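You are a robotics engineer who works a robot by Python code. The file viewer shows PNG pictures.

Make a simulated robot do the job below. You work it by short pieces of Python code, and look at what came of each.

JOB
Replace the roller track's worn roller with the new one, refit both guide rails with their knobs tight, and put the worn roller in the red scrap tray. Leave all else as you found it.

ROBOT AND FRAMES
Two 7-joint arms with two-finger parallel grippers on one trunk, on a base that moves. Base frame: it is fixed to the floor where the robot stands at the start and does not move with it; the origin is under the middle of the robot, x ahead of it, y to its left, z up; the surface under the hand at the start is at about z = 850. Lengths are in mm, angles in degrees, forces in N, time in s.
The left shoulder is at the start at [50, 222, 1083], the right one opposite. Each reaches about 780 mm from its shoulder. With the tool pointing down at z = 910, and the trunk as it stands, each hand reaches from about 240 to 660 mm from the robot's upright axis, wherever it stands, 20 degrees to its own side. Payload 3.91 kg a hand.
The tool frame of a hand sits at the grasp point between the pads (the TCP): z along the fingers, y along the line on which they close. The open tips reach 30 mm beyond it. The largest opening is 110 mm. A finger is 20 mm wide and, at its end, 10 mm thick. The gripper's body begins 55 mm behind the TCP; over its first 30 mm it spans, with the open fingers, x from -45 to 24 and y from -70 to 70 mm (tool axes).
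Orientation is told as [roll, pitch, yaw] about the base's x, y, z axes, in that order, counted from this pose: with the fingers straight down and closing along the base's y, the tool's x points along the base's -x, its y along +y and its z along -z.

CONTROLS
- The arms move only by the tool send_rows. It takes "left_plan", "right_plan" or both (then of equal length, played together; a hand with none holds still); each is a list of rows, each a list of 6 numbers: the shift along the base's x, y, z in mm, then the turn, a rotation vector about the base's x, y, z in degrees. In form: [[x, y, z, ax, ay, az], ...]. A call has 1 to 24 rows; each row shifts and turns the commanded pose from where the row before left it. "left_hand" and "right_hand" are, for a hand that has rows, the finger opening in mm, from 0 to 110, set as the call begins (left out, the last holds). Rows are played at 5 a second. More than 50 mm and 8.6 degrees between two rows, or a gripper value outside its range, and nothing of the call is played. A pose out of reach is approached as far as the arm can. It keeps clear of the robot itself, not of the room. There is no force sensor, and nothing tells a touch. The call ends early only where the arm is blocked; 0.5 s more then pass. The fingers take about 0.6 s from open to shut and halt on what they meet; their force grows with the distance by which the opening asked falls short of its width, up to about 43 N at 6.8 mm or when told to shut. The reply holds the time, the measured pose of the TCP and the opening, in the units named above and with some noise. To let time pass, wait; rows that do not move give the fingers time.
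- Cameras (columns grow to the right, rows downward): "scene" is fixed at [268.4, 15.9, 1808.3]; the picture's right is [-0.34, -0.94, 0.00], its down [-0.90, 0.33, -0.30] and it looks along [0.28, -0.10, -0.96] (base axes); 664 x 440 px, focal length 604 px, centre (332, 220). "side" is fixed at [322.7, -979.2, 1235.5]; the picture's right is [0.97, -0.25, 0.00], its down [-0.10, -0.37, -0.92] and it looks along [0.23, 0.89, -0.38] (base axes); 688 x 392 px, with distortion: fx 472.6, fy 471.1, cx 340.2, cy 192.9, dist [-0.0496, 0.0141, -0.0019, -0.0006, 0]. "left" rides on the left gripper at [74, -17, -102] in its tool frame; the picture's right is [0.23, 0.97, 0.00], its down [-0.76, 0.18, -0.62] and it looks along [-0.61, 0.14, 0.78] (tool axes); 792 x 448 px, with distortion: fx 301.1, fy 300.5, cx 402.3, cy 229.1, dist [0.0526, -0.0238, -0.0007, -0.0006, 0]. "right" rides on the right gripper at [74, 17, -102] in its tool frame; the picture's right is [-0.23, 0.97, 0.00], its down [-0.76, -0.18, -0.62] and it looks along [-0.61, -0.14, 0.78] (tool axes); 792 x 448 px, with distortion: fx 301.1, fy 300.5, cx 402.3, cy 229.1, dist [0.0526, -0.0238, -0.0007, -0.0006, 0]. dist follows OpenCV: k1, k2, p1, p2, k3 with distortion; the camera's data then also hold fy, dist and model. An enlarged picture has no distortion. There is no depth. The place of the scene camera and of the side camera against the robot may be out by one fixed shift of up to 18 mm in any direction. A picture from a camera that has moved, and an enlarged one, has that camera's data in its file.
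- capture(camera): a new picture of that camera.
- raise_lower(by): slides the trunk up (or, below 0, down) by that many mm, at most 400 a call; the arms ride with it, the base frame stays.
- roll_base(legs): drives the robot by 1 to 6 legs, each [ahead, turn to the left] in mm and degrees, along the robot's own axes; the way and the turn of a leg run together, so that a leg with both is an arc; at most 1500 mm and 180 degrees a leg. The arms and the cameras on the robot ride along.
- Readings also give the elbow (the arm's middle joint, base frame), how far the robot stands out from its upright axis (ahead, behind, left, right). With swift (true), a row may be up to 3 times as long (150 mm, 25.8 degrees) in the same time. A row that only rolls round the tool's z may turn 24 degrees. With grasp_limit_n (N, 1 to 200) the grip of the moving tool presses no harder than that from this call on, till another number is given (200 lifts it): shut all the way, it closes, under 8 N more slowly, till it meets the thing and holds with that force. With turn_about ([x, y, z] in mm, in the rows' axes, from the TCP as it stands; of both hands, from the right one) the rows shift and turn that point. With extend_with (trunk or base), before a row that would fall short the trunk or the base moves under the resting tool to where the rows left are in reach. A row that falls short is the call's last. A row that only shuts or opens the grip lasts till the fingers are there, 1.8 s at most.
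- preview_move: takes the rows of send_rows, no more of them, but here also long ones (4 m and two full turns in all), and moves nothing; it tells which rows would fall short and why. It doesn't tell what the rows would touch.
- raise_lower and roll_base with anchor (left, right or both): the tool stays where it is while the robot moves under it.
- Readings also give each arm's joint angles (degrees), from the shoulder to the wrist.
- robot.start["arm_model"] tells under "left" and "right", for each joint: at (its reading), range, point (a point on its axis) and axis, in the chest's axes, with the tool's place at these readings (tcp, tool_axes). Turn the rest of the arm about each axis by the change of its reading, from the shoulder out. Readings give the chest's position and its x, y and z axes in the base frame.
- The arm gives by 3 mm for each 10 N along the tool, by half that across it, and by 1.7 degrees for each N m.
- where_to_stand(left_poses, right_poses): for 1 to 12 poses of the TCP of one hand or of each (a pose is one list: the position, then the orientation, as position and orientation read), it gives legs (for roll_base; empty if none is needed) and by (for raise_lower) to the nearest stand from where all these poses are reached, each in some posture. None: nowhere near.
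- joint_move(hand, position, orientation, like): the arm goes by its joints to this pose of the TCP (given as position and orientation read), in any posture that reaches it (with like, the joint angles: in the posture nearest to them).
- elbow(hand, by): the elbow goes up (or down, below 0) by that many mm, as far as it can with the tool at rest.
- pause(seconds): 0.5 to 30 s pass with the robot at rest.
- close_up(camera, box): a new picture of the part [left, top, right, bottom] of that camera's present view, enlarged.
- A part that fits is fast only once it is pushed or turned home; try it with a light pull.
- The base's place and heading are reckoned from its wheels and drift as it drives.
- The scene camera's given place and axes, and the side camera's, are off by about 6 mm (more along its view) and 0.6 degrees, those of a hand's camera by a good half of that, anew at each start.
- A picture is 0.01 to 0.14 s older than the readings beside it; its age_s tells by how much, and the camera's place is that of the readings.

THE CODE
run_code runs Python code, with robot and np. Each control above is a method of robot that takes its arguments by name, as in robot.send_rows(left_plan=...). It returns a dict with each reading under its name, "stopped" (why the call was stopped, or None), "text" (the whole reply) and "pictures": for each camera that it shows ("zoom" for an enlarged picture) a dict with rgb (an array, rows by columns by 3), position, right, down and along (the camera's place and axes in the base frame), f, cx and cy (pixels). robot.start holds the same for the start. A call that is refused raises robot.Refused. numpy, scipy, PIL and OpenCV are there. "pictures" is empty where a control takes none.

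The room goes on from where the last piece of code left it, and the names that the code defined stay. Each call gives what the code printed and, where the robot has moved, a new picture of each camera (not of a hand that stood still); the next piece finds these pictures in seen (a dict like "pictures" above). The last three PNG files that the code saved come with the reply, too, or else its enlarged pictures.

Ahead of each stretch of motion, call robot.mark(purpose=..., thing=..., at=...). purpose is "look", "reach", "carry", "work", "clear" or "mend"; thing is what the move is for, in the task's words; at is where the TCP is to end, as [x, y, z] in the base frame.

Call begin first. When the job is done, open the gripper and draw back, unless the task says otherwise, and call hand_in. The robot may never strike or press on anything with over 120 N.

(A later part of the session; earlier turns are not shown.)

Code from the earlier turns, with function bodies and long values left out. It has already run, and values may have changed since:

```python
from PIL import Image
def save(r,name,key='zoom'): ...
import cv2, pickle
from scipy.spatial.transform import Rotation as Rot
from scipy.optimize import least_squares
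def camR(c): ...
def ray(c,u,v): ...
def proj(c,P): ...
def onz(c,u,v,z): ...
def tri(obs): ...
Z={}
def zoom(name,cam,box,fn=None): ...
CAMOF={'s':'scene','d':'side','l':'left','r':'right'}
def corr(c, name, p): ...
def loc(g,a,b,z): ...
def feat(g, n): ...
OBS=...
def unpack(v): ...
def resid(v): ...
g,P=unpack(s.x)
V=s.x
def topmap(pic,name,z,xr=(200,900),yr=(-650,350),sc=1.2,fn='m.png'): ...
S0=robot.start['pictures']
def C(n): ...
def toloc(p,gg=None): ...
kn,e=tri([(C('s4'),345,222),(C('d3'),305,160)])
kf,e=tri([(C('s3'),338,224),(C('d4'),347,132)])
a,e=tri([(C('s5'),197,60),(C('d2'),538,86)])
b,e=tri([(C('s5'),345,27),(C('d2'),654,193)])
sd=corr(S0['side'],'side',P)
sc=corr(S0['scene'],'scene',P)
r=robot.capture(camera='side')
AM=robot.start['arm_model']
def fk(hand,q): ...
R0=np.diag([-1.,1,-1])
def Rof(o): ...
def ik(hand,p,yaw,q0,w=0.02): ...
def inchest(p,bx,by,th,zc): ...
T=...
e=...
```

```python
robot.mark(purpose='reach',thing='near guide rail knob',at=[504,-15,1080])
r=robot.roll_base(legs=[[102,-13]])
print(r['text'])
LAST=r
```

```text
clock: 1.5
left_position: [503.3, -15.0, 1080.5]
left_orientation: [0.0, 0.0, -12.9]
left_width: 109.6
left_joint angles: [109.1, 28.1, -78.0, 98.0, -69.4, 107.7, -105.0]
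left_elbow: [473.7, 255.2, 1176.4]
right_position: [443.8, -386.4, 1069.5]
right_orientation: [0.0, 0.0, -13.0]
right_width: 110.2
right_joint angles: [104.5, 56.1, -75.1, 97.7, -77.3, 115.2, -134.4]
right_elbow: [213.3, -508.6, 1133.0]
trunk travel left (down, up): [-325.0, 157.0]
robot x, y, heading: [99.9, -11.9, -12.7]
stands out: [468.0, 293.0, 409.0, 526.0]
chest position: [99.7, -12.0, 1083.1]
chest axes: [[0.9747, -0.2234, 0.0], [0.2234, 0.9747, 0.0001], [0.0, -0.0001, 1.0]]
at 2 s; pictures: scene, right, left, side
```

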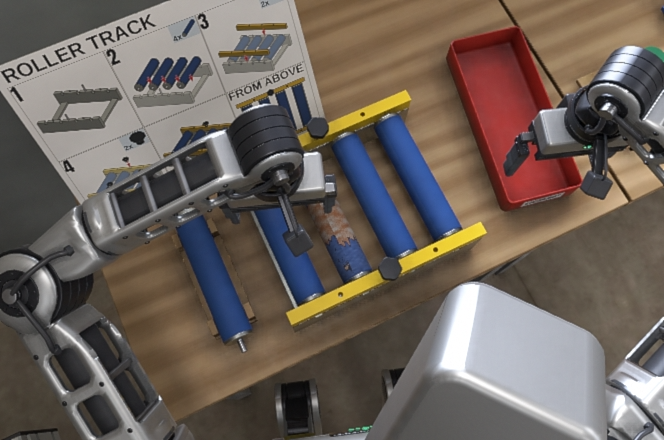

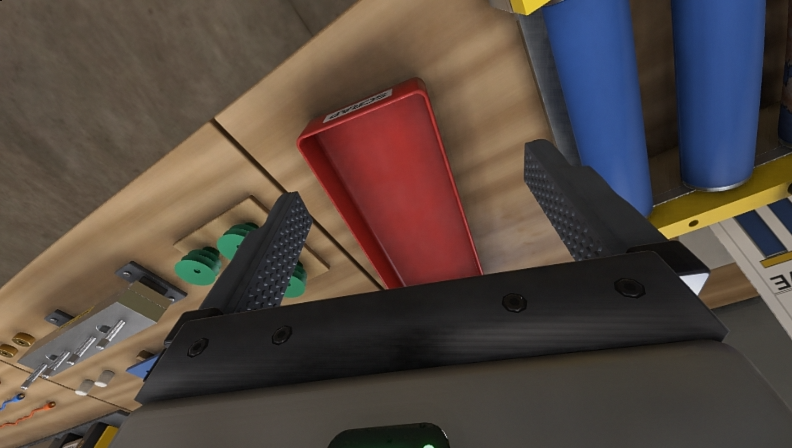

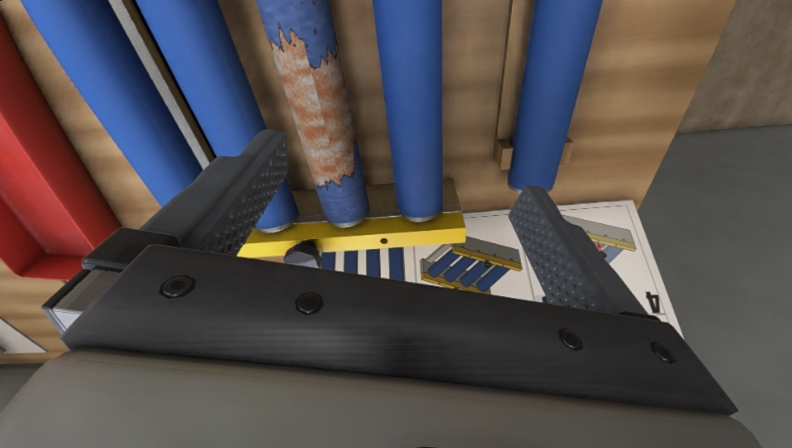

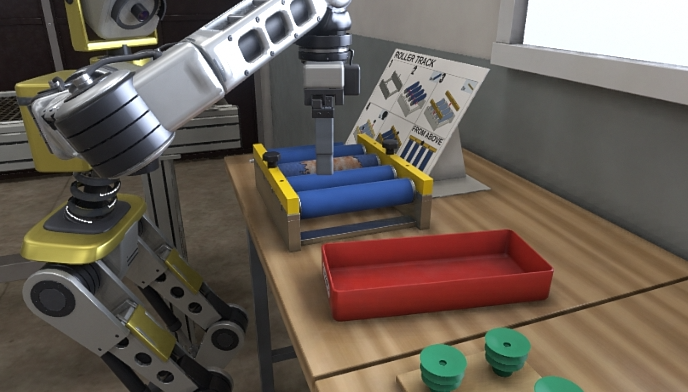

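```python
ps=[]
for i in range(8):
    c=robot.capture(camera='left')['pictures']['left']; ps.append(np.r_[c['position'],np.array(c['along'])*57.3,np.array(c['right'])*57.3])
ps=np.array(ps); print(ps)
z=zoom('l4','left',[225,160,505,318])
z=zoom('s6','scene',[110,195,350,355])
z=zoom('d5','side',[270,85,430,176])
```

```text
[[ 427.6   -15.8  1182.9    35.7     0.17  -44.81   -0.31   57.3    -0.04]
 [ 427.6   -15.8  1182.9    35.7     0.17  -44.81   -0.31   57.3    -0.04]
 [ 427.6   -15.8  1182.9    35.7     0.17  -44.81   -0.31   57.3    -0.04]
 [ 427.6   -15.8  1182.9    35.7     0.17  -44.81   -0.31   57.3    -0.04]
 [ 427.6   -15.8  1182.9    35.7     0.17  -44.81   -0.31   57.3    -0.04]
 [ 427.6   -15.8  1182.9    35.7     0.17  -44.81   -0.31   57.3    -0.04]
 [ 427.6   -15.8  1182.9    35.7     0.17  -44.81   -0.31   57.3    -0.04]
 [ 427.6   -15.8  1182.9    35.7     0.17  -44.81   -0.31   57.3    -0.04]]
at 2 s; pictures: l4.png, s6.png, d5.png
```

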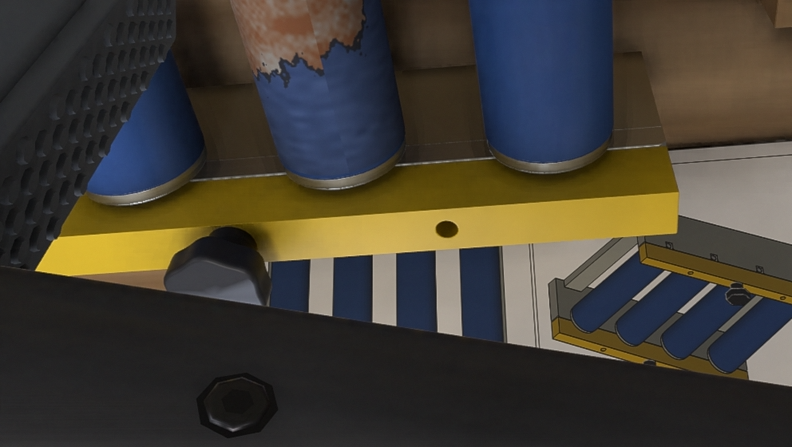

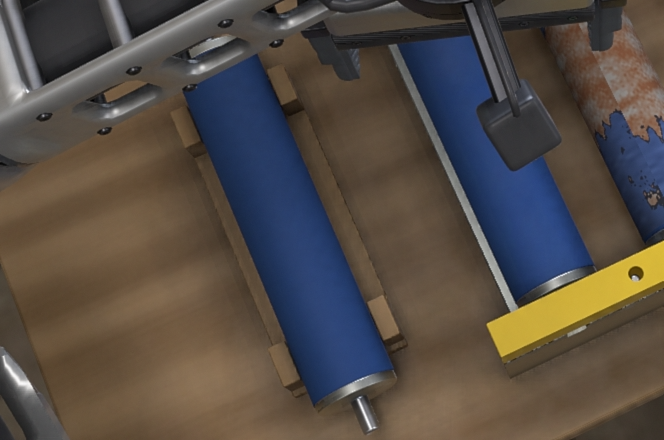

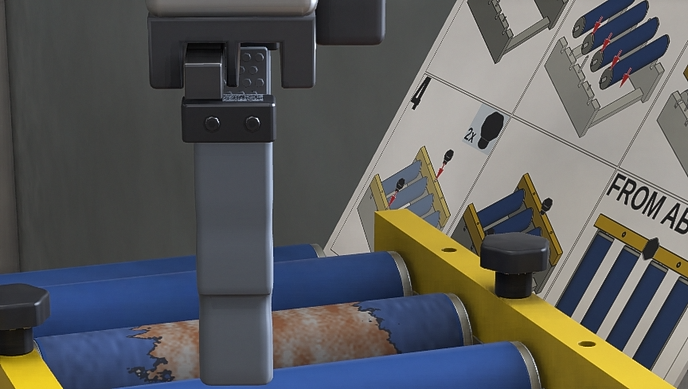

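```python
CMD={'left':np.array([503.5,-15.0,1080.3,-12.9]),'right':np.array([443.8,-386.4,1069.4,-13.0])}
LOG=[]
def mkpath(p0,wps,step=35,rstep=8.0,rnd=25,ease=True):
    pts=[np.array(p0,float)]+[np.array(w,float) for w in wps]
    dense=[pts[0]]
    for i in range(1,len(pts)-1):
        a,b,c=pts[i-1],pts[i],pts[i+1]
        la=max(np.linalg.norm((b-a)[:3]),1e-6); lc=max(np.linalg.norm((c-b)[:3]),1e-6)
        rr=rnd[i-1] if hasattr(rnd,'__len__') else rnd
        s=b+(a-b)*min(rr/la,.5); e=b+(c-b)*min(rr/lc,.5)
        for t in np.linspace(0,1,12): dense.append((1-t)**2*s+2*t*(1-t)*b+t*t*e)
    dense.append(pts[-1]); D=np.array(dense); d=np.diff(D,axis=0)
    cost=np.maximum(np.linalg.norm(d[:,:3],axis=1)/step,np.abs(d[:,3])/rstep)+1e-9
    S=np.r_[0,np.cumsum(cost)]; tot=S[-1]
    n=max(int(np.ceil(tot+(1.0 if ease else 0))),1)
    w=np.ones(n)
    if ease and n>=3: w[0]=.55; w[-1]=.45
    ss=np.r_[0,np.cumsum(w)]/w.sum()*tot
    return np.stack([np.interp(ss,S,D[:,k]) for k in range(4)],1)
def torows(Q):
    d=np.diff(Q,axis=0); return [[float(a[0]),float(a[1]),float(a[2]),0.,0.,float(a[3])] for a in d]
def show(r,hand):
    m=np.r_[r[hand+'_position'],r[hand+'_orientation'][2]]; e=m-CMD[hand]; e[3]=(e[3]+180)%360-180
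    print(hand,'t',r['clock'],'cmd',CMD[hand],'err',e,'rp',r[hand+'_orientation'][:2],'w',r[hand+'_width'],'q',r[hand+'_joint angles'],'chest z',r['chest position'][2],'stopped',r['stopped'])
def send(hand,rows,width=None,**kw):
    global LAST
    a={hand+'_plan':rows}
    if width is not None: a[hand+'_hand']=width
    r=robot.send_rows(**a,**kw); s=np.sum(np.array(rows),0)
    CMD[hand]=CMD[hand]+np.r_[s[:3],s[5]]; LAST=r; LOG.append((hand,CMD[hand].copy(),r[hand+'_position'],r[hand+'_orientation'],r[hand+'_width']))
    show(r,hand)
    if r['stopped']: print(r['text']); raise RuntimeError('stopped')
    return r
def go(hand,wps,width=None,step=35,rstep=8.0,rnd=25,ease=True,pre=False,**kw):
    rows=torows(mkpath(CMD[hand],wps,step,rstep,rnd,ease))
    if pre:
        print(len(rows),robot.preview_move(**{hand+'_plan':rows[:24]})['text']); return
    assert len(rows)<=24,len(rows)
    return send(hand,rows,width,**kw)
tgt=[395.3,-135,1040,-54.8]
go('left',[tgt],pre=True)
robot.mark(purpose='reach',thing='near guide rail knob',at=[395,-135,989])
r=go('left',[tgt],width=56)
z=zoom('l5','left',[200,0,600,226])
```

```text
7 every row is in reach
left t 3.3 cmd [ 395.3 -135.  1040.   -54.8] err [ 0.7  2.2  1.5 -0.1] rp [0.0, -0.2] w 56.2 q [110.8, 5.9, -81.5, 99.4, -67.9, 96.5, -125.7] chest z 1081.8 stopped None
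at 3 s; pictures: scene, left, side, l5.png
```

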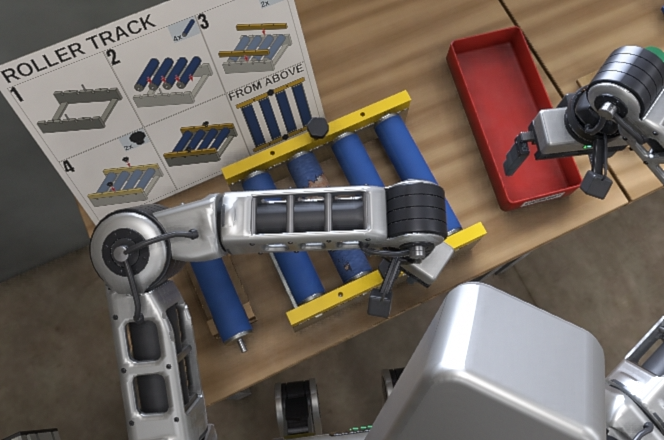

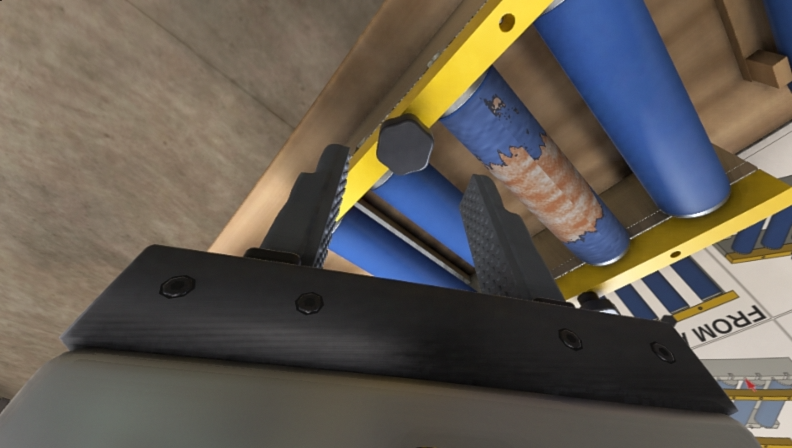

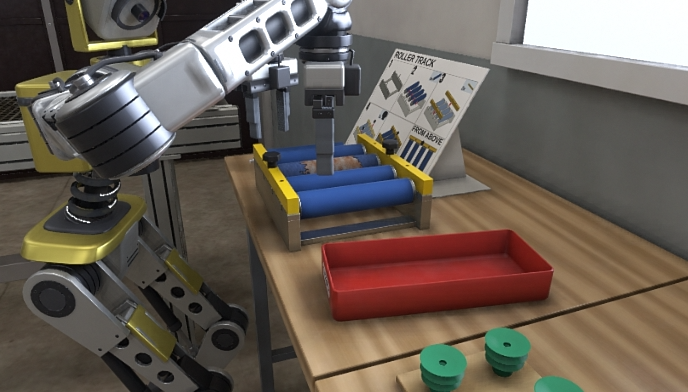

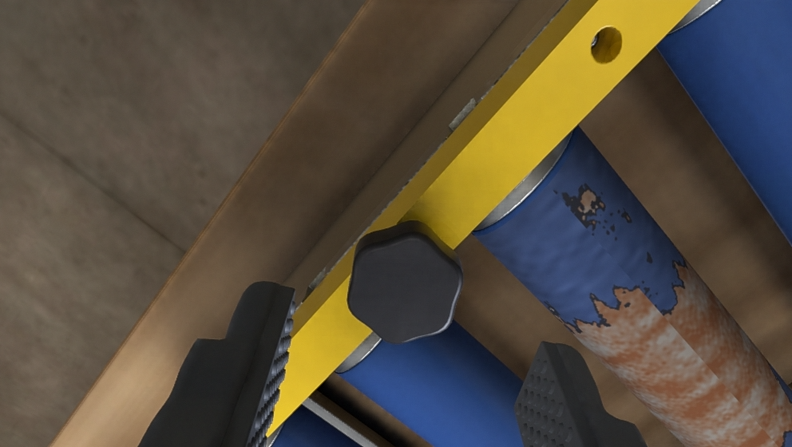

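```python
z=zoom('l6','left',[552,160,792,296])
z=zoom('l7','left',[300,95,520,219])
z=zoom('d6','side',[215,85,375,176])
print(LAST['text'])
```

```text
clock: 3.3
left_position: [396.0, -132.8, 1041.5]
left_orientation: [0.0, -0.2, -54.9]
left_width: 56.2
left_joint angles: [110.8, 5.9, -81.5, 99.4, -67.9, 96.5, -125.7]
left_elbow: [473.8, 141.4, 1187.4]
right_position: [444.3, -386.6, 1069.3]
right_orientation: [0.0, 0.0, -13.0]
right_width: 110.2
right_joint angles: [104.5, 56.0, -75.1, 97.6, -77.3, 115.3, -134.4]
right_elbow: [217.5, -508.3, 1133.6]
left joints allow a turn about the tool's z of: [50.0, -350.0]
trunk travel left (down, up): [-325.0, 157.0]
robot x, y, heading: [100.4, -12.0, -12.7]
stands out: [469.0, 293.0, 293.0, 526.0]
chest position: [100.0, -10.9, 1081.8]
chest axes: [[0.9746, -0.2238, -0.0001], [0.2238, 0.9746, 0.0001], [0.0, -0.0001, 1.0]]
at 3 s; pictures: l6.png, l7.png, d6.png
```

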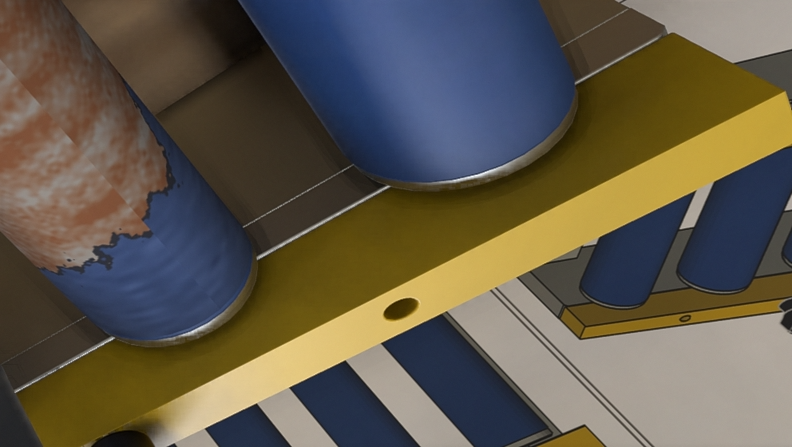

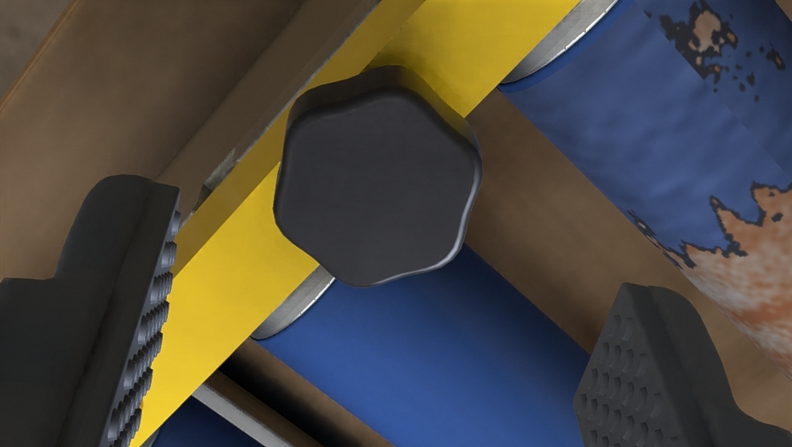

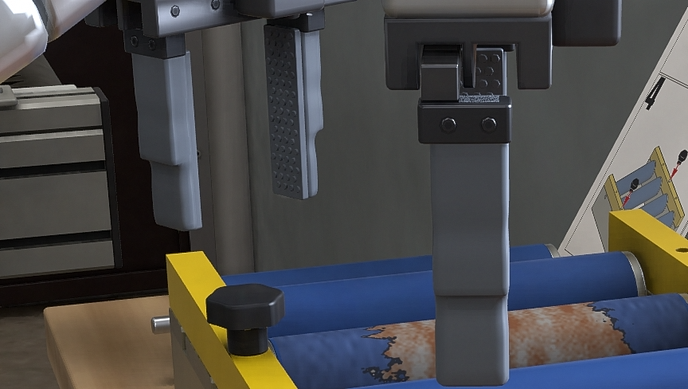

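```python
# stations: tool pose for hand pictures
CAMT={'left':np.array([74.,-17,-102]),'right':np.array([74.,17,-102])}
def station(r,hand):
    return dict(hand=hand,p=np.array(r[hand+'_position'],float),o=np.array(r[hand+'_orientation'],float),w=r[hand+'_width'])
ST={'L0':station(robot.start,'left'),'R0':station(robot.start,'right'),
    'L1':dict(hand='left',p=np.array([503.4,-15.2,1080.3]),o=np.array([0,0,-12.9]),w=109.6),
    'L2':station(LAST,'left')}
ST['L2']['p']=(ST['L2']['p']+CMD['left'][:3])/2
OLD={'L0','R0'}
IMST={'l1':'L0','l2':'L0','l3':'L0','r1':'R0','r2':'R0','r3':'R0','l4':'L1','l5':'L2','l6':'L2','l7':'L2'}
# nominal camera axes in tool frame
CAMAX={}
for h in('left','right'):
    c=S0[h]; Rt=Rof(robot.start[h+'_orientation']); print(h,(camR(c)@Rt).round(4).tolist(),Rt.T@(c['position']-np.array(robot.start[h+'_position'])))
def nomax(sgn):
    al=-np.array([74.,-17*sgn,-102])+np.array([0,0,-6.6]); al/=np.linalg.norm(al); ri=np.cross([0,0,1.],al)*-1; ri/=np.linalg.norm(ri); return np.array([ri,np.cross(al,ri),al])
print(nomax(1).round(4).tolist())
CAMAX={'left':nomax(1),'right':nomax(-1)}
G0=dict(g); G0.update(kh=25.7,fx=10,fg=0,fz=30); GK=list(G0)
OBS2=list(OBS)+[('s4','NCk',345,222),('d3','NCk',305,160),('s3','FCk',338,224),('d4','FCk',347,132),
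 ('l4','FLit',678,192),('l4','FLot',676,233),('l4','FLht',446.5,229),('l4','FLib',667,146),('l4','FLi0',640,52),
 ('l5','NLht',606,44.5),('l6','FLht',401,309),('l6','FLit',784,92),('l6','FLib',672,33),('l7','NCk',376,187),
 ('l7','T:L2:+-',179,187),('l7','T:L2:++',623,283),('l7','T:L2:-+',573,405),('l3','T:L0:++',570,257),('l3','T:L0:-+',539,317),('l3','T:L0:+-',141,167),
 ('d6','T:L2:++',273,195),('d6','T:L2:-+',303,199)]
def unpack(v):
    g=dict(zip(GK,v[:len(GK)])); o=len(GK); p={}
    for n in('scene','side','left','right'): p[n]=v[o:o+6]; o+=6
    p['shift']=v[o:o+3]; o+=3; p['odo']=v[o:o+3]; o+=3
    for k in ST: p[k]=v[o:o+6]; o+=6
    return g,p
def odo(p,pos,R):
    Q=Rot.from_euler('z',p['odo'][2],degrees=True).as_matrix(); c=np.array([100.,-12,0])
    return Q@(pos-c)+c+np.r_[p['odo'][:2],0],Q@R
def toolpose(k,p):
    s=ST[k]; d=p.get(k,np.zeros(6)); pos=s['p']+d[:3]; R=Rof(s['o']+d[3:])
    return odo(p,pos,R) if k in OLD else (pos,R)
def cam(im,p=None):
    p=p or P; c=Z[im]; name=CAMOF[im[0]]; out=dict(c); d=p[name]
    if name in('scene','side'):
        pos=np.array(c['position'])+d[:3]+p['shift']; R=Rot.from_rotvec(np.radians(d[3:])).as_matrix()@camR(c)
        pos,Rt=odo(p,pos,R.T); R=Rt.T
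    else:
        tp,Rt=toolpose(IMST[im],p); A=CAMAX[name]
        pos=tp+Rt@(CAMT[name]+A.T@d[:3]); R=Rot.from_rotvec(np.radians(d[3:])).as_matrix()@A@Rt.T
    out['position']=pos; out['right'],out['down'],out['along']=R; return out
def feat2(g,p,n):
    if n[0]=='T':
        _,k,sg=n.split(':'); tp,Rt=toolpose(k,p); sx=1 if sg[0]=='+' else -1; sy=1 if sg[1]=='+' else -1
        return tp+Rt@np.array([sx*g['fx'],sy*(ST[k]['w']/2+g['fg']),g['fz']])
    if n[2]=='k': return loc(g,(-1 if n[0]=='N' else 1)*g['S']/2,0,g['zt']+g['kh'])
    return feat(g,n)
def resid(v):
    g,p=unpack(v); r=[]; cc={}
    for im,n,u,w in OBS2:
        if im not in cc: cc[im]=cam(im,p)
        sg=3 if (n[0]=='T' or n[2]=='k') else 1.5
        r+=list((proj(cc[im],feat2(g,p,n))[0]-[u,w])/sg)
    for n,s,a in(('scene',np.array([5,5,8]),.5),('side',np.array([5,8,5]),.5),('left',np.array([2,2,4]),.3),('right',np.array([2,2,4]),.3)):
        r+=list(p[n][:3]/s)+list(p[n][3:]/a)
    r+=list(p['shift']/8); r.append((g['z0']-850)/5); r+=list(p['odo']/[3,3,.4])
    r+=[(g['fx']-9.5)/.8,g['fg']/.8,(g['fz']-30)/.6]
    for k in ST: r+=list(p[k][:3]/.6)+list(p[k][3:]/.12)
    return np.array(r)
def fit(verbose=True):
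    global g,P,V,SD
    v=[g.get(k,G0[k]) for k in GK]
    for n in('scene','side','left','right'): v+=list(P[n])
    v+=list(P['shift'])+list(P.get('odo',np.zeros(3)))
    for k in ST: v+=list(P.get(k,np.zeros(6)))
    s=least_squares(resid,np.array(v,float),loss='soft_l1',x_scale='jac'); g,P=unpack(s.x); V=s.x
    SD=np.sqrt(np.diag(np.linalg.inv(s.jac.T@s.jac)))
    print(' '.join('%s=%.2f(%.2f)'%(k,g[k],e) for k,e in zip(GK,SD)))
    if verbose:
        for k in P: print(' ',k,P[k])
    rr=resid(s.x)[:2*len(OBS2)].reshape(-1,2)
    for o,e in zip(OBS2,rr):
        if np.abs(e).max()>1.5: print('  res',o,e)
fit()
print(feat2(g,P,'NCk'),feat2(g,P,'FCk'))
```

```text
left [[0.227, 0.9739, 0.0005], [-0.7604, 0.1776, -0.6247], [-0.6085, 0.1414, 0.7808]] [  72.61  -16.87 -102.87]
right [[-0.2282, 0.9736, 0.0016], [-0.7627, -0.1778, -0.6218], [-0.6051, -0.1431, 0.7832]] [  74.6    16.08 -102.27]
[[0.2239, 0.9746, -0.0], [-0.7626, 0.1752, -0.6227], [-0.6069, 0.1394, 0.7824]]
x=516.85(0.93) y=-124.57(0.71) yaw=5.31(0.19) L=317.49(1.45) w=18.68(0.21) zt=947.45(1.30) h=27.28(0.26) S=242.92(1.18) d=77.51(0.42) z0=850.50(1.67) kh=25.29(0.48) fx=9.81(0.26) fg=0.76(0.32) fz=29.95(0.58)
  scene [-4.41 -1.11 -2.75  0.4  -0.62  0.17]
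  side [1.   1.09 2.97 0.13 0.33 0.08]
  left [-3.2   0.42  7.06  0.12 -0.16 -0.02]
  right [-1.82 -1.19 -0.69  0.12  0.24  0.  ]
  shift [-8.92 -1.73  4.54]
  odo [1.19 0.25 0.07]
  L0 [ 0.19  0.12 -0.11  0.01 -0.06  0.02]
  R0 [-0.11 -0.1  -0.05 -0.02 -0.02 -0.01]
  L1 [-0.11 -0.15 -0.16 -0.02  0.01 -0.01]
  L2 [0.07 0.14 0.31 0.06 0.03 0.01]
  res ('l7', 'NCk', 376, 187) [0.09 1.6 ]
[ 395.91 -135.81  972.74] [ 637.78 -113.32  972.74]
at 3 s; pictures: none, as the robot has not moved
```

```python
def knob_outline(c,ang0,z,R=16.5,amp=.9):
    t=np.radians(np.arange(0,361,3)); rr=R+amp*np.cos(6*(t-np.radians(ang0)))
    return np.stack([c[0]+rr*np.cos(t),c[1]+rr*np.sin(t),np.full(len(t),z)],1)
def circle(c,r,n=40):
    t=np.linspace(0,2*np.pi,n); return np.stack([c[0]+r*np.cos(t),c[1]+r*np.sin(t),np.full(n,c[2])],1)
def overlay(im,polys,fn,col=(0,255,0)):
    I=Z[im]['rgb'].copy(); c=cam(im)
    for pl in polys:
        uv=proj(c,pl); cv2.polylines(I,[np.round(uv*16).astype(np.int32)],False,col,1,cv2.LINE_AA,4)
    Image.fromarray(I).save(fn)
def railbox(s,lev='t'): return np.array([feat(g,s+k+lev) for k in('Lo','Li','Ri','Ro','Lo')])
k=feat2(g,P,'NCk')
q=np.array([onz(cam('l7'),u,v,k[2]-1) for u,v in[(385,86),(470,158),(452,259),(360,286),(275,212),(296,112)]]); print(q.mean(0),np.hypot(*(q-q.mean(0))[:,:2].T))
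overlay('l7',[knob_outline(k,5.3,k[2]-1),railbox('N'),circle([k[0],k[1],g['zt']],9)],'a.png')
overlay('d6',[knob_outline(k,5.3,k[2]-1),railbox('N'),circle([k[0],k[1],g['zt']],9)]+[np.array([feat2(g,P,'T:L2:+'+s),feat2(g,P,'T:L2:-'+s)]) for s in'+-'],'b.png')
print(toolpose('L2',P)[0])
print(robot.preview_move(left_plan=[[0,0,-51,0,0,0]]+[[0,0,0,0,0,24]]*12)['text'])
```

```text
[ 395.55 -136.1   971.74] [16.45 16.03 18.13 17.62 16.47 17.19]
[ 395.72 -133.76 1041.06]
every row is in reach
at 3 s; pictures: scene, side, a.png, b.png
```

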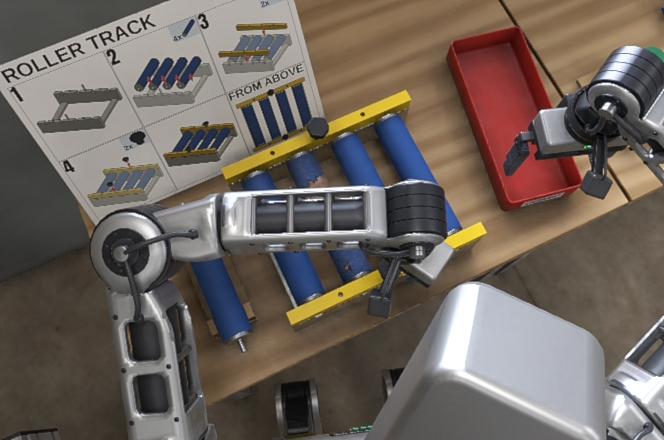

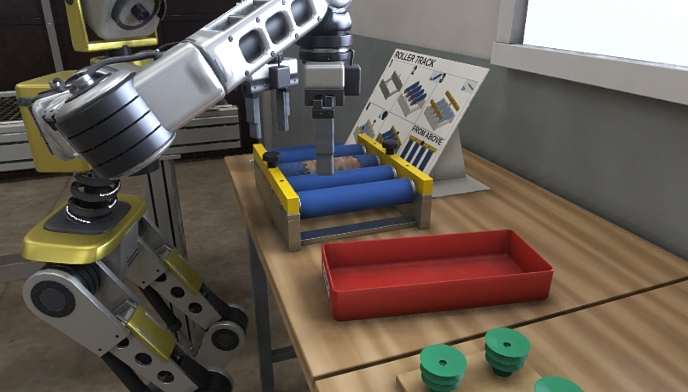

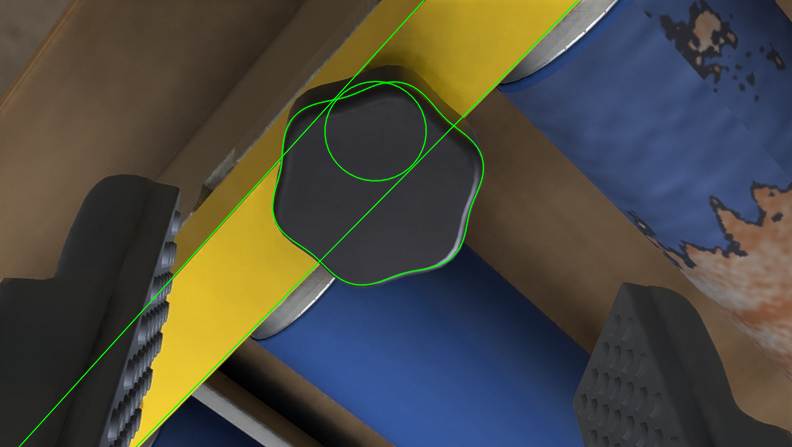

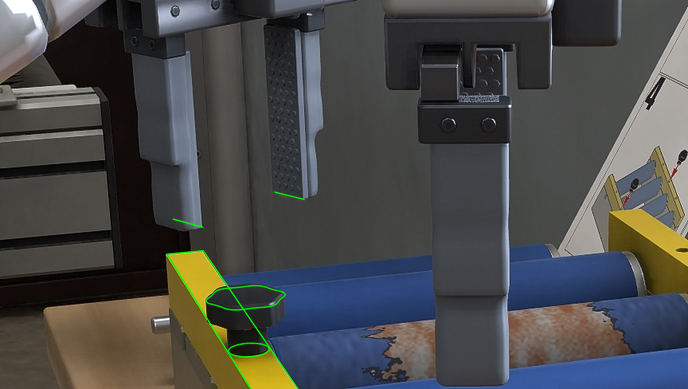

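```python
robot.mark(purpose='reach',thing='near guide rail knob',at=[395.5,-136.5,987])
r=go('left',[[395.4,-136.7,986.3,-54.8]],step=20)
def newst(name,hand='left',r=None,off=None):
    s=station(r or LAST,hand); off=OFF[hand] if off is None else off
    s['p']=(s['p']+CMD[hand][:3]+off)/2; ST[name]=s; P[name]=np.zeros(6); global CURST; CURST=name
OFF={'left':np.array([0.3,0.7,0.7]),'right':np.zeros(3)}
def hz(name,box,fn=None):
    zoom(name,CAMOF[name[0]],box,fn); IMST[name]=CURST
newst('L3'); hz('l8',[270,120,530,267])
zoom('d7','side',[230,115,340,177])
k=feat2(g,P,'NCk')
overlay('l8',[knob_outline(k,5.3,k[2]-1),railbox('N'),circle([k[0],k[1],g['zt']],9)],'l8.png')
```

```text
left t 4.5 cmd [ 395.4 -136.7  986.3  -54.8] err [-0.7  0.7 -0.6 -0.1] rp [-0.2, -0.2] w 56.2 q [105.4, 5.9, -86.3, 103.3, -73.9, 91.4, -123.8] chest z 1081.8 stopped None
at 4 s; pictures: scene, left, side, d7.png, l8.png
```

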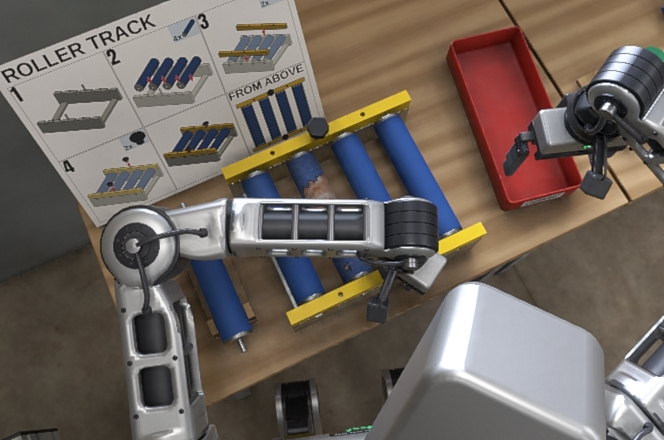

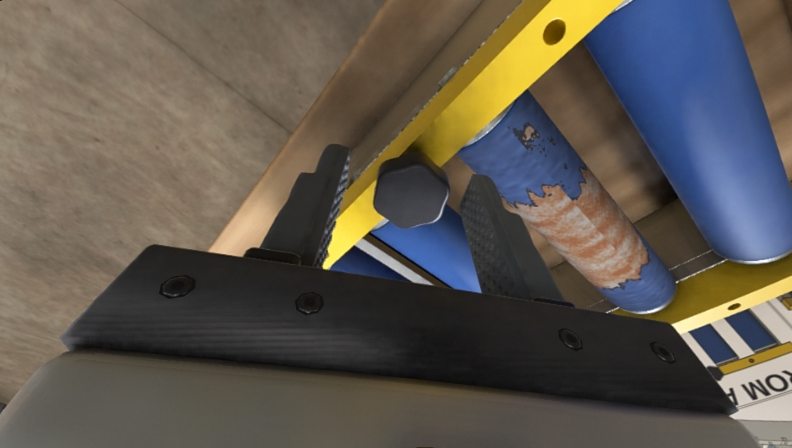

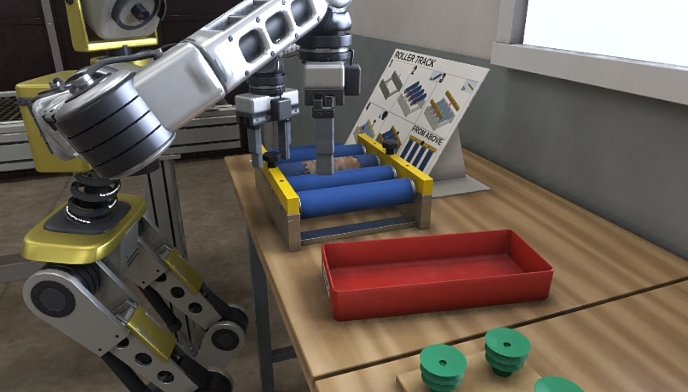

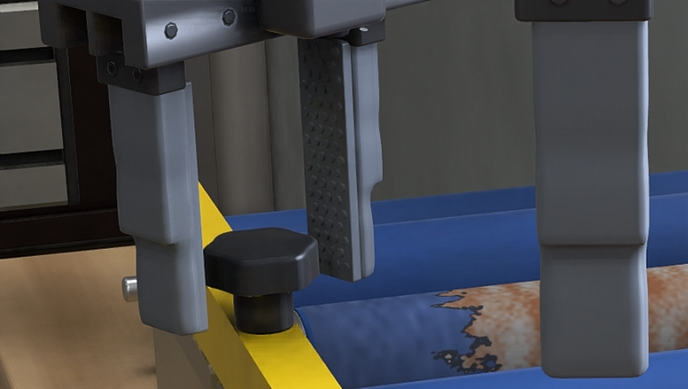

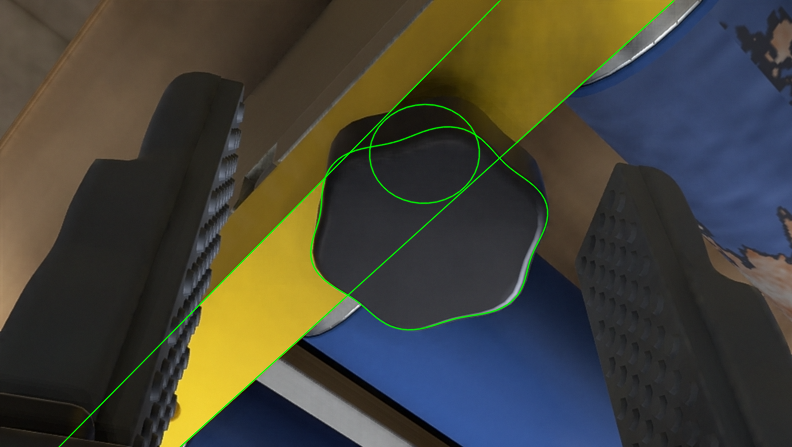

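```python
robot.mark(purpose='work',thing='near guide rail knob',at=[395.7,-136.5,987])
zoom('dA','side',[245,140,305,174],'a.png'); zoom('sA','scene',[200,70,500,340],'c.png')
r=send('left',[[0.3,0.2,0,0,0,0]]+[[0,0,0,0,0,0]]*2,width=0)
newst('L4'); hz('l9',[270,120,530,267],'a.png')
r=send('left',[[0,0,0,0,0,a] for a in(4,8,12,16,20,20,16,12,8,4)])
newst('L5'); hz('l10',[270,120,530,267],'b.png')
zoom('dB','side',[230,115,340,177],'c.png')
```

```text
left t 5.4 cmd [ 395.7 -136.5  986.3  -54.8] err [ 0.2  0.8 -0.5  0. ] rp [0.2, -0.2] w 32.8 q [105.5, 5.9, -86.3, 103.3, -74.0, 91.5, -123.7] chest z 1081.8 stopped None
left t 7.7 cmd [ 395.7 -136.5  986.3   65.2] err [1.  0.5 0.2 0. ] rp [0.1, -0.1] w 32.8 q [117.8, 5.3, -97.8, 103.0, -63.7, 79.8, -8.5] chest z 1082.9 stopped None
at 8 s; pictures: scene, left, side, a.png, b.png, c.png
```

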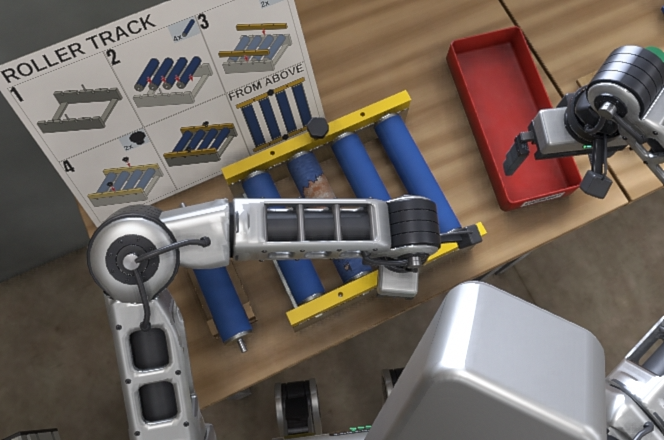

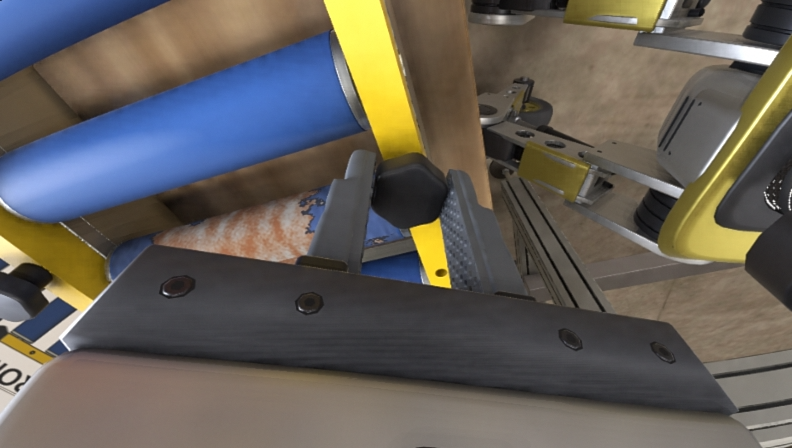

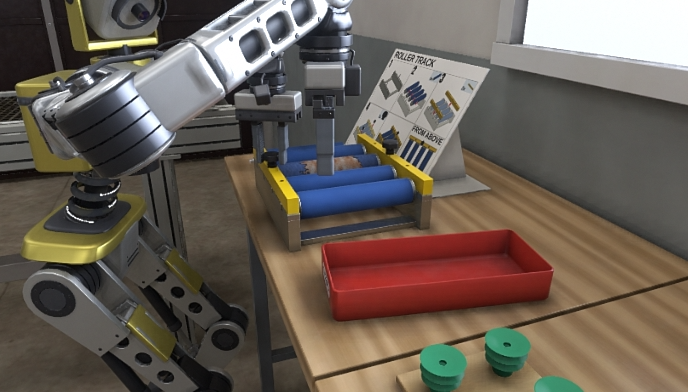

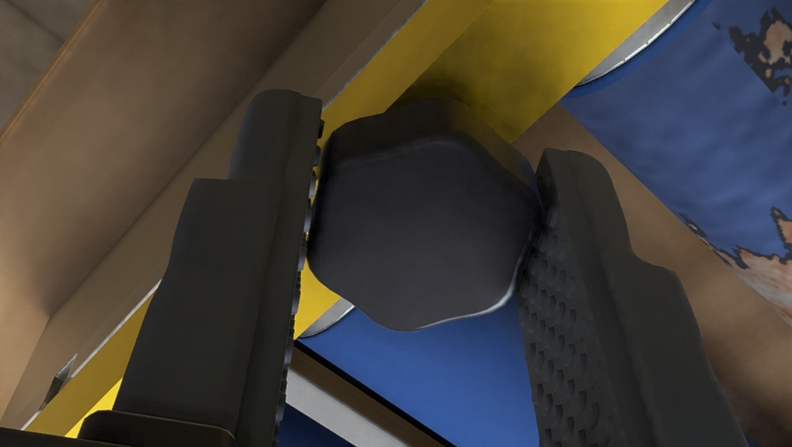

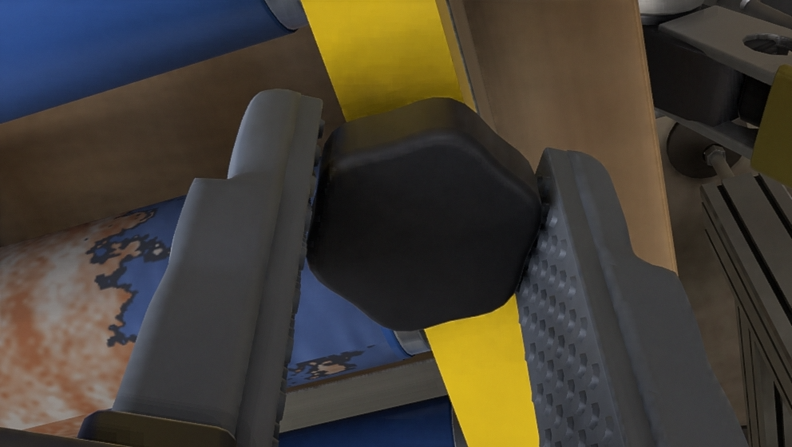

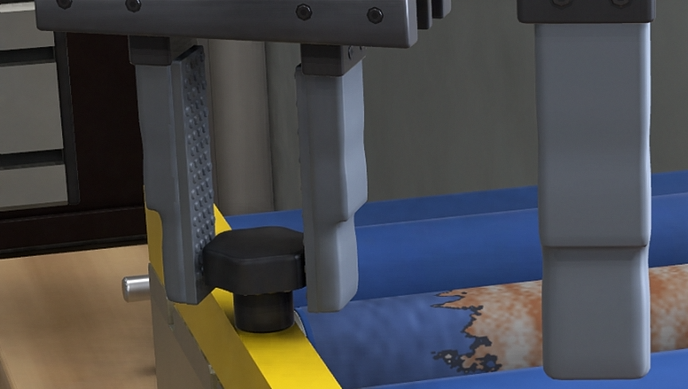

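```python
zoom('dC','side',[245,140,305,174],'b.png')
def side_by(names,box,fn,sc=3):
    ims=[cv2.resize(Z[n]['rgb'][box[1]:box[3],box[0]:box[2]],None,fx=sc,fy=sc,interpolation=cv2.INTER_CUBIC) for n in names]
    I=np.hstack(ims).astype(float)/255; Image.fromarray((I**0.6*255).astype(np.uint8)).save(fn)
side_by(['d3','dC'],[190,110,430,350],'a.png',2)
for n in('d3','dA','dC'):
    I=Z[n]['rgb'].astype(float); col=I[:,300:322].mean(1)
    y=col[:,0]-col[:,2]; 
    print(n,[ (i,int(col[i,0])) for i in range(314,330)], [(i,int(col[i,2])) for i in range(120,134)])
```

```text
d3 [(314, 30), (315, 28), (316, 27), (317, 24), (318, 24), (319, 24), (320, 22), (321, 17), (322, 8), (323, 17), (324, 48), (325, 95), (326, 131), (327, 135), (328, 134), (329, 137)] [(120, 107), (121, 107), (122, 107), (123, 107), (124, 107), (125, 107), (126, 106), (127, 102), (128, 93), (129, 79), (130, 65), (131, 60), (132, 61), (133, 63)]
dA [(314, 27), (315, 25), (316, 24), (317, 22), (318, 22), (319, 22), (320, 20), (321, 15), (322, 7), (323, 12), (324, 36), (325, 79), (326, 113), (327, 116), (328, 117), (329, 124)] [(120, 119), (121, 119), (122, 120), (123, 120), (124, 120), (125, 120), (126, 121), (127, 118), (128, 104), (129, 80), (130, 59), (131, 47), (132, 47), (133, 48)]
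dC [(314, 30), (315, 28), (316, 26), (317, 25), (318, 21), (319, 15), (320, 6), (321, 10), (322, 35), (323, 61), (324, 76), (325, 81), (326, 83), (327, 91), (328, 100), (329, 107)] [(120, 124), (121, 124), (122, 124), (123, 124), (124, 123), (125, 119), (126, 101), (127, 72), (128, 53), (129, 48), (130, 47), (131, 48), (132, 48), (133, 48)]
at 8 s; pictures: b.png, a.png
```

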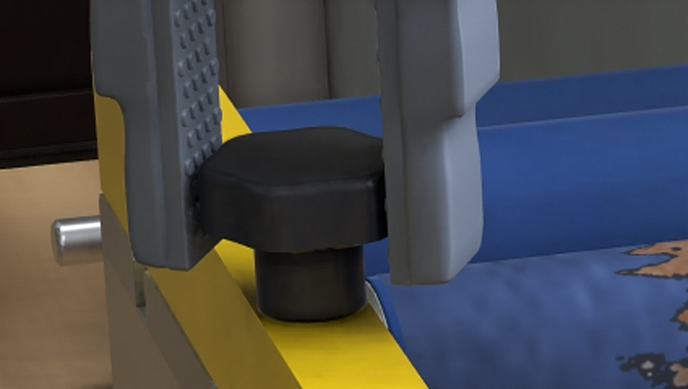

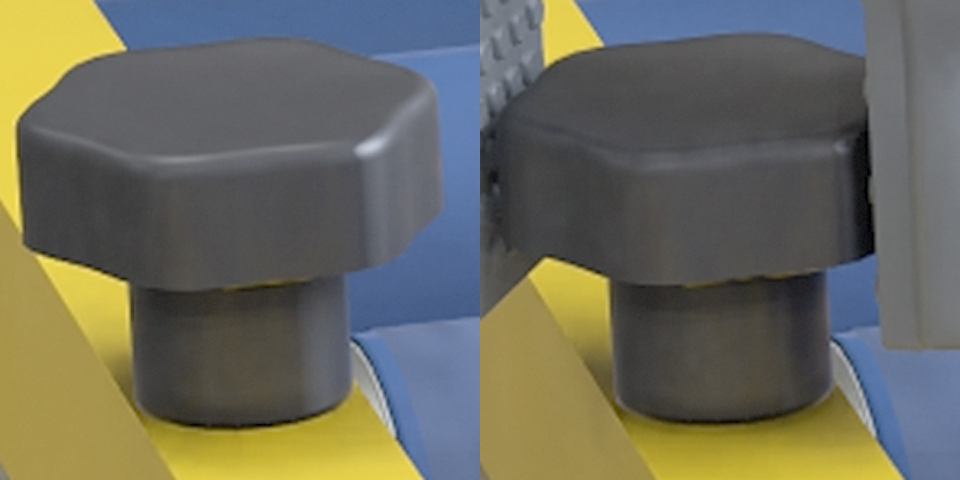

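```python
def spin(total,dz=0,vmax=24):
    n=int(np.ceil(abs(total)/vmax+1.0)); w=np.ones(n); w[0]=.5; w[-1]=.5
    a=w/w.sum()*total
    return [[0,0,float(dz*x/total),0,0,float(x)] for x in a]
try:
    r=send('left',spin(170,dz=2.0))
except robot.Refused as e:
    print('refused',e)
    r=send('left',spin(170,dz=2.0),swift=True)
BOXN=[245,140,305,174]
def edges(n,c0=300,c1=322):
    I=Z[n]['rgb'].astype(float); col=I[:,c0:c1].mean(1); s=cv2.GaussianBlur(col.sum(1)[:,None],(1,5),0)[:,0]
    d=np.gradient(s); out=[]
    for i in range(20,len(d)-2):
        if abs(d[i])>8 and abs(d[i])>=abs(d[i-1]) and abs(d[i])>abs(d[i+1]):
            a,b,c=np.abs(d[i-1:i+2]); out.append((round(i+.5*(a-c)/(a-2*b+c),1),int(d[i])))
    return out
zoom('dD','side',BOXN,'a.png')
for n in('d3','dC','dD'): print(n,edges(n))
newst('L6'); hz('l11',[270,120,530,267],'b.png')
```

```text
left t 9.9 cmd [ 395.7 -136.5  988.3  235.2] err [ 1.1  0.8 -1.   0.3] rp [0.1, -0.1] w 32.8 q [144.8, -4.6, -122.5, 103.3, -32.5, 57.1, 140.6] chest z 1083.2 stopped None
d3 [(np.float64(100.3), 12), (np.float64(128.8), -9), (np.float64(184.1), 13), (np.float64(188.5), -9), (np.float64(194.4), -9), (np.float64(253.0), -18), (np.float64(320.5), -10), (np.float64(324.5), 63), (np.float64(343.0), 9), (np.float64(347.4), 8)]
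dC [(np.float64(100.6), 14), (np.float64(126.6), -29), (np.float64(249.9), -14), (np.float64(318.5), -13), (np.float64(322.4), 37), (np.float64(327.4), 14), (np.float64(349.2), 8)]
dD [(np.float64(100.3), 12), (np.float64(124.3), -19), (np.float64(179.8), 10), (np.float64(187.6), -10), (np.float64(246.6), -17), (np.float64(315.1), -15), (np.float64(319.3), 13), (np.float64(326.5), 17), (np.float64(331.6), 10), (np.float64(342.8), 8)]
at 10 s; pictures: scene, left, side, a.png, b.png
```

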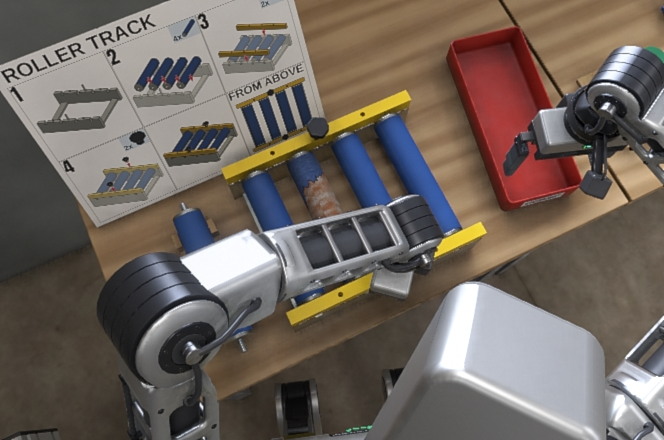

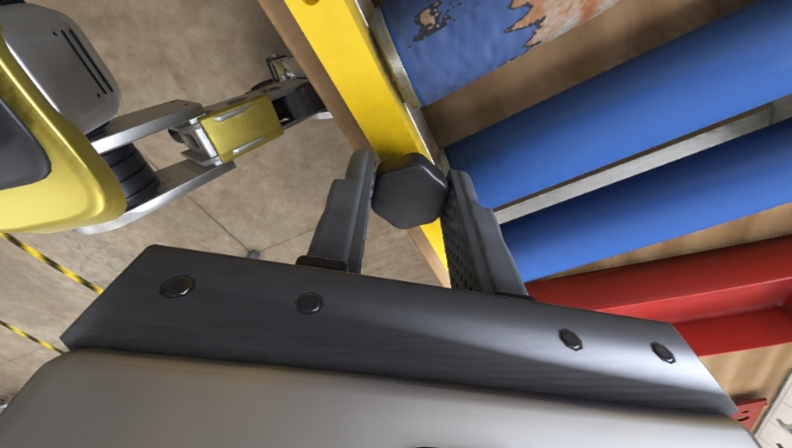

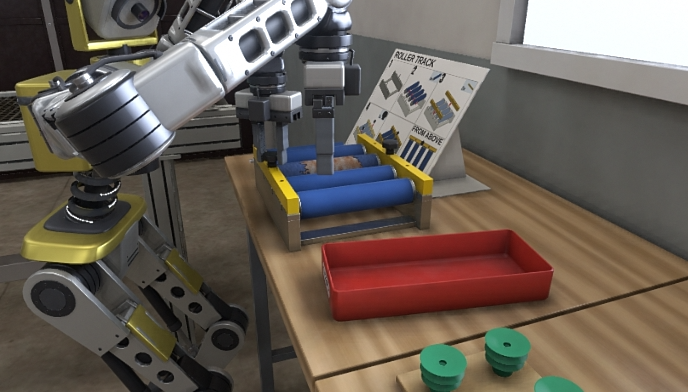

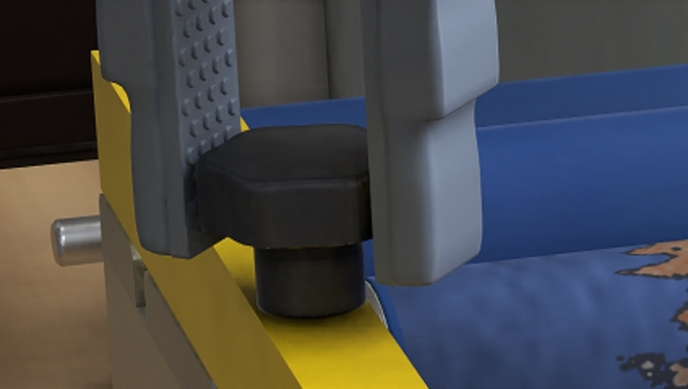

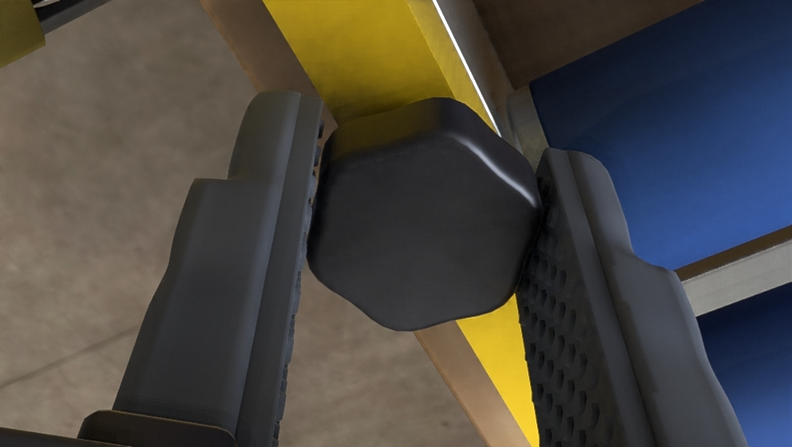

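```python
ZR=[[0,0,0,0,0,0]]
def stroke_off(back=300,fwd=300,dzb=-1.2,dzf=2.2,dxy=(0,0)):
    rows=spin(-back,dz=dzb)
    rows[1][0]+=dxy[0]; rows[1][1]+=dxy[1]
    r=send('left',ZR+rows,width=45); print('   elbow',r['left_elbow'])
    r=send('left',ZR+spin(fwd,dz=dzf),width=0); print('   elbow',r['left_elbow'])
    return r
r=stroke_off(dzb=-1.0)
zoom('dD','side',BOXN,'a.png'); print(edges('dD'))
```

```text
left t 13.6 cmd [ 395.7 -136.5  987.3  -64.8] err [-0.2  0.2 -1.6 -0.4] rp [0.1, 0.1] w 44.8 q [104.6, 5.6, -85.6, 102.9, -74.5, 92.5, -134.0] chest z 1083.1 stopped None
   elbow [481.6, 136.0, 1161.8]
left t 17.2 cmd [ 395.7 -136.5  989.5  235.2] err [ 0.4  0.7 -1.6  0.2] rp [0.1, -0.1] w 32.8 q [144.2, -4.0, -121.6, 103.2, -33.5, 57.8, 141.4] chest z 1082.5 stopped None
   elbow [365.2, 114.7, 1318.2]
[(np.float64(100.1), 9), (np.float64(118.0), -20), (np.float64(173.5), 9), (np.float64(181.3), -10), (np.float64(240.6), -18), (np.float64(309.2), -14), (np.float64(316.5), 13), (np.float64(326.0), 15), (np.float64(332.3), 10)]
at 17 s; pictures: scene, side, a.png
```

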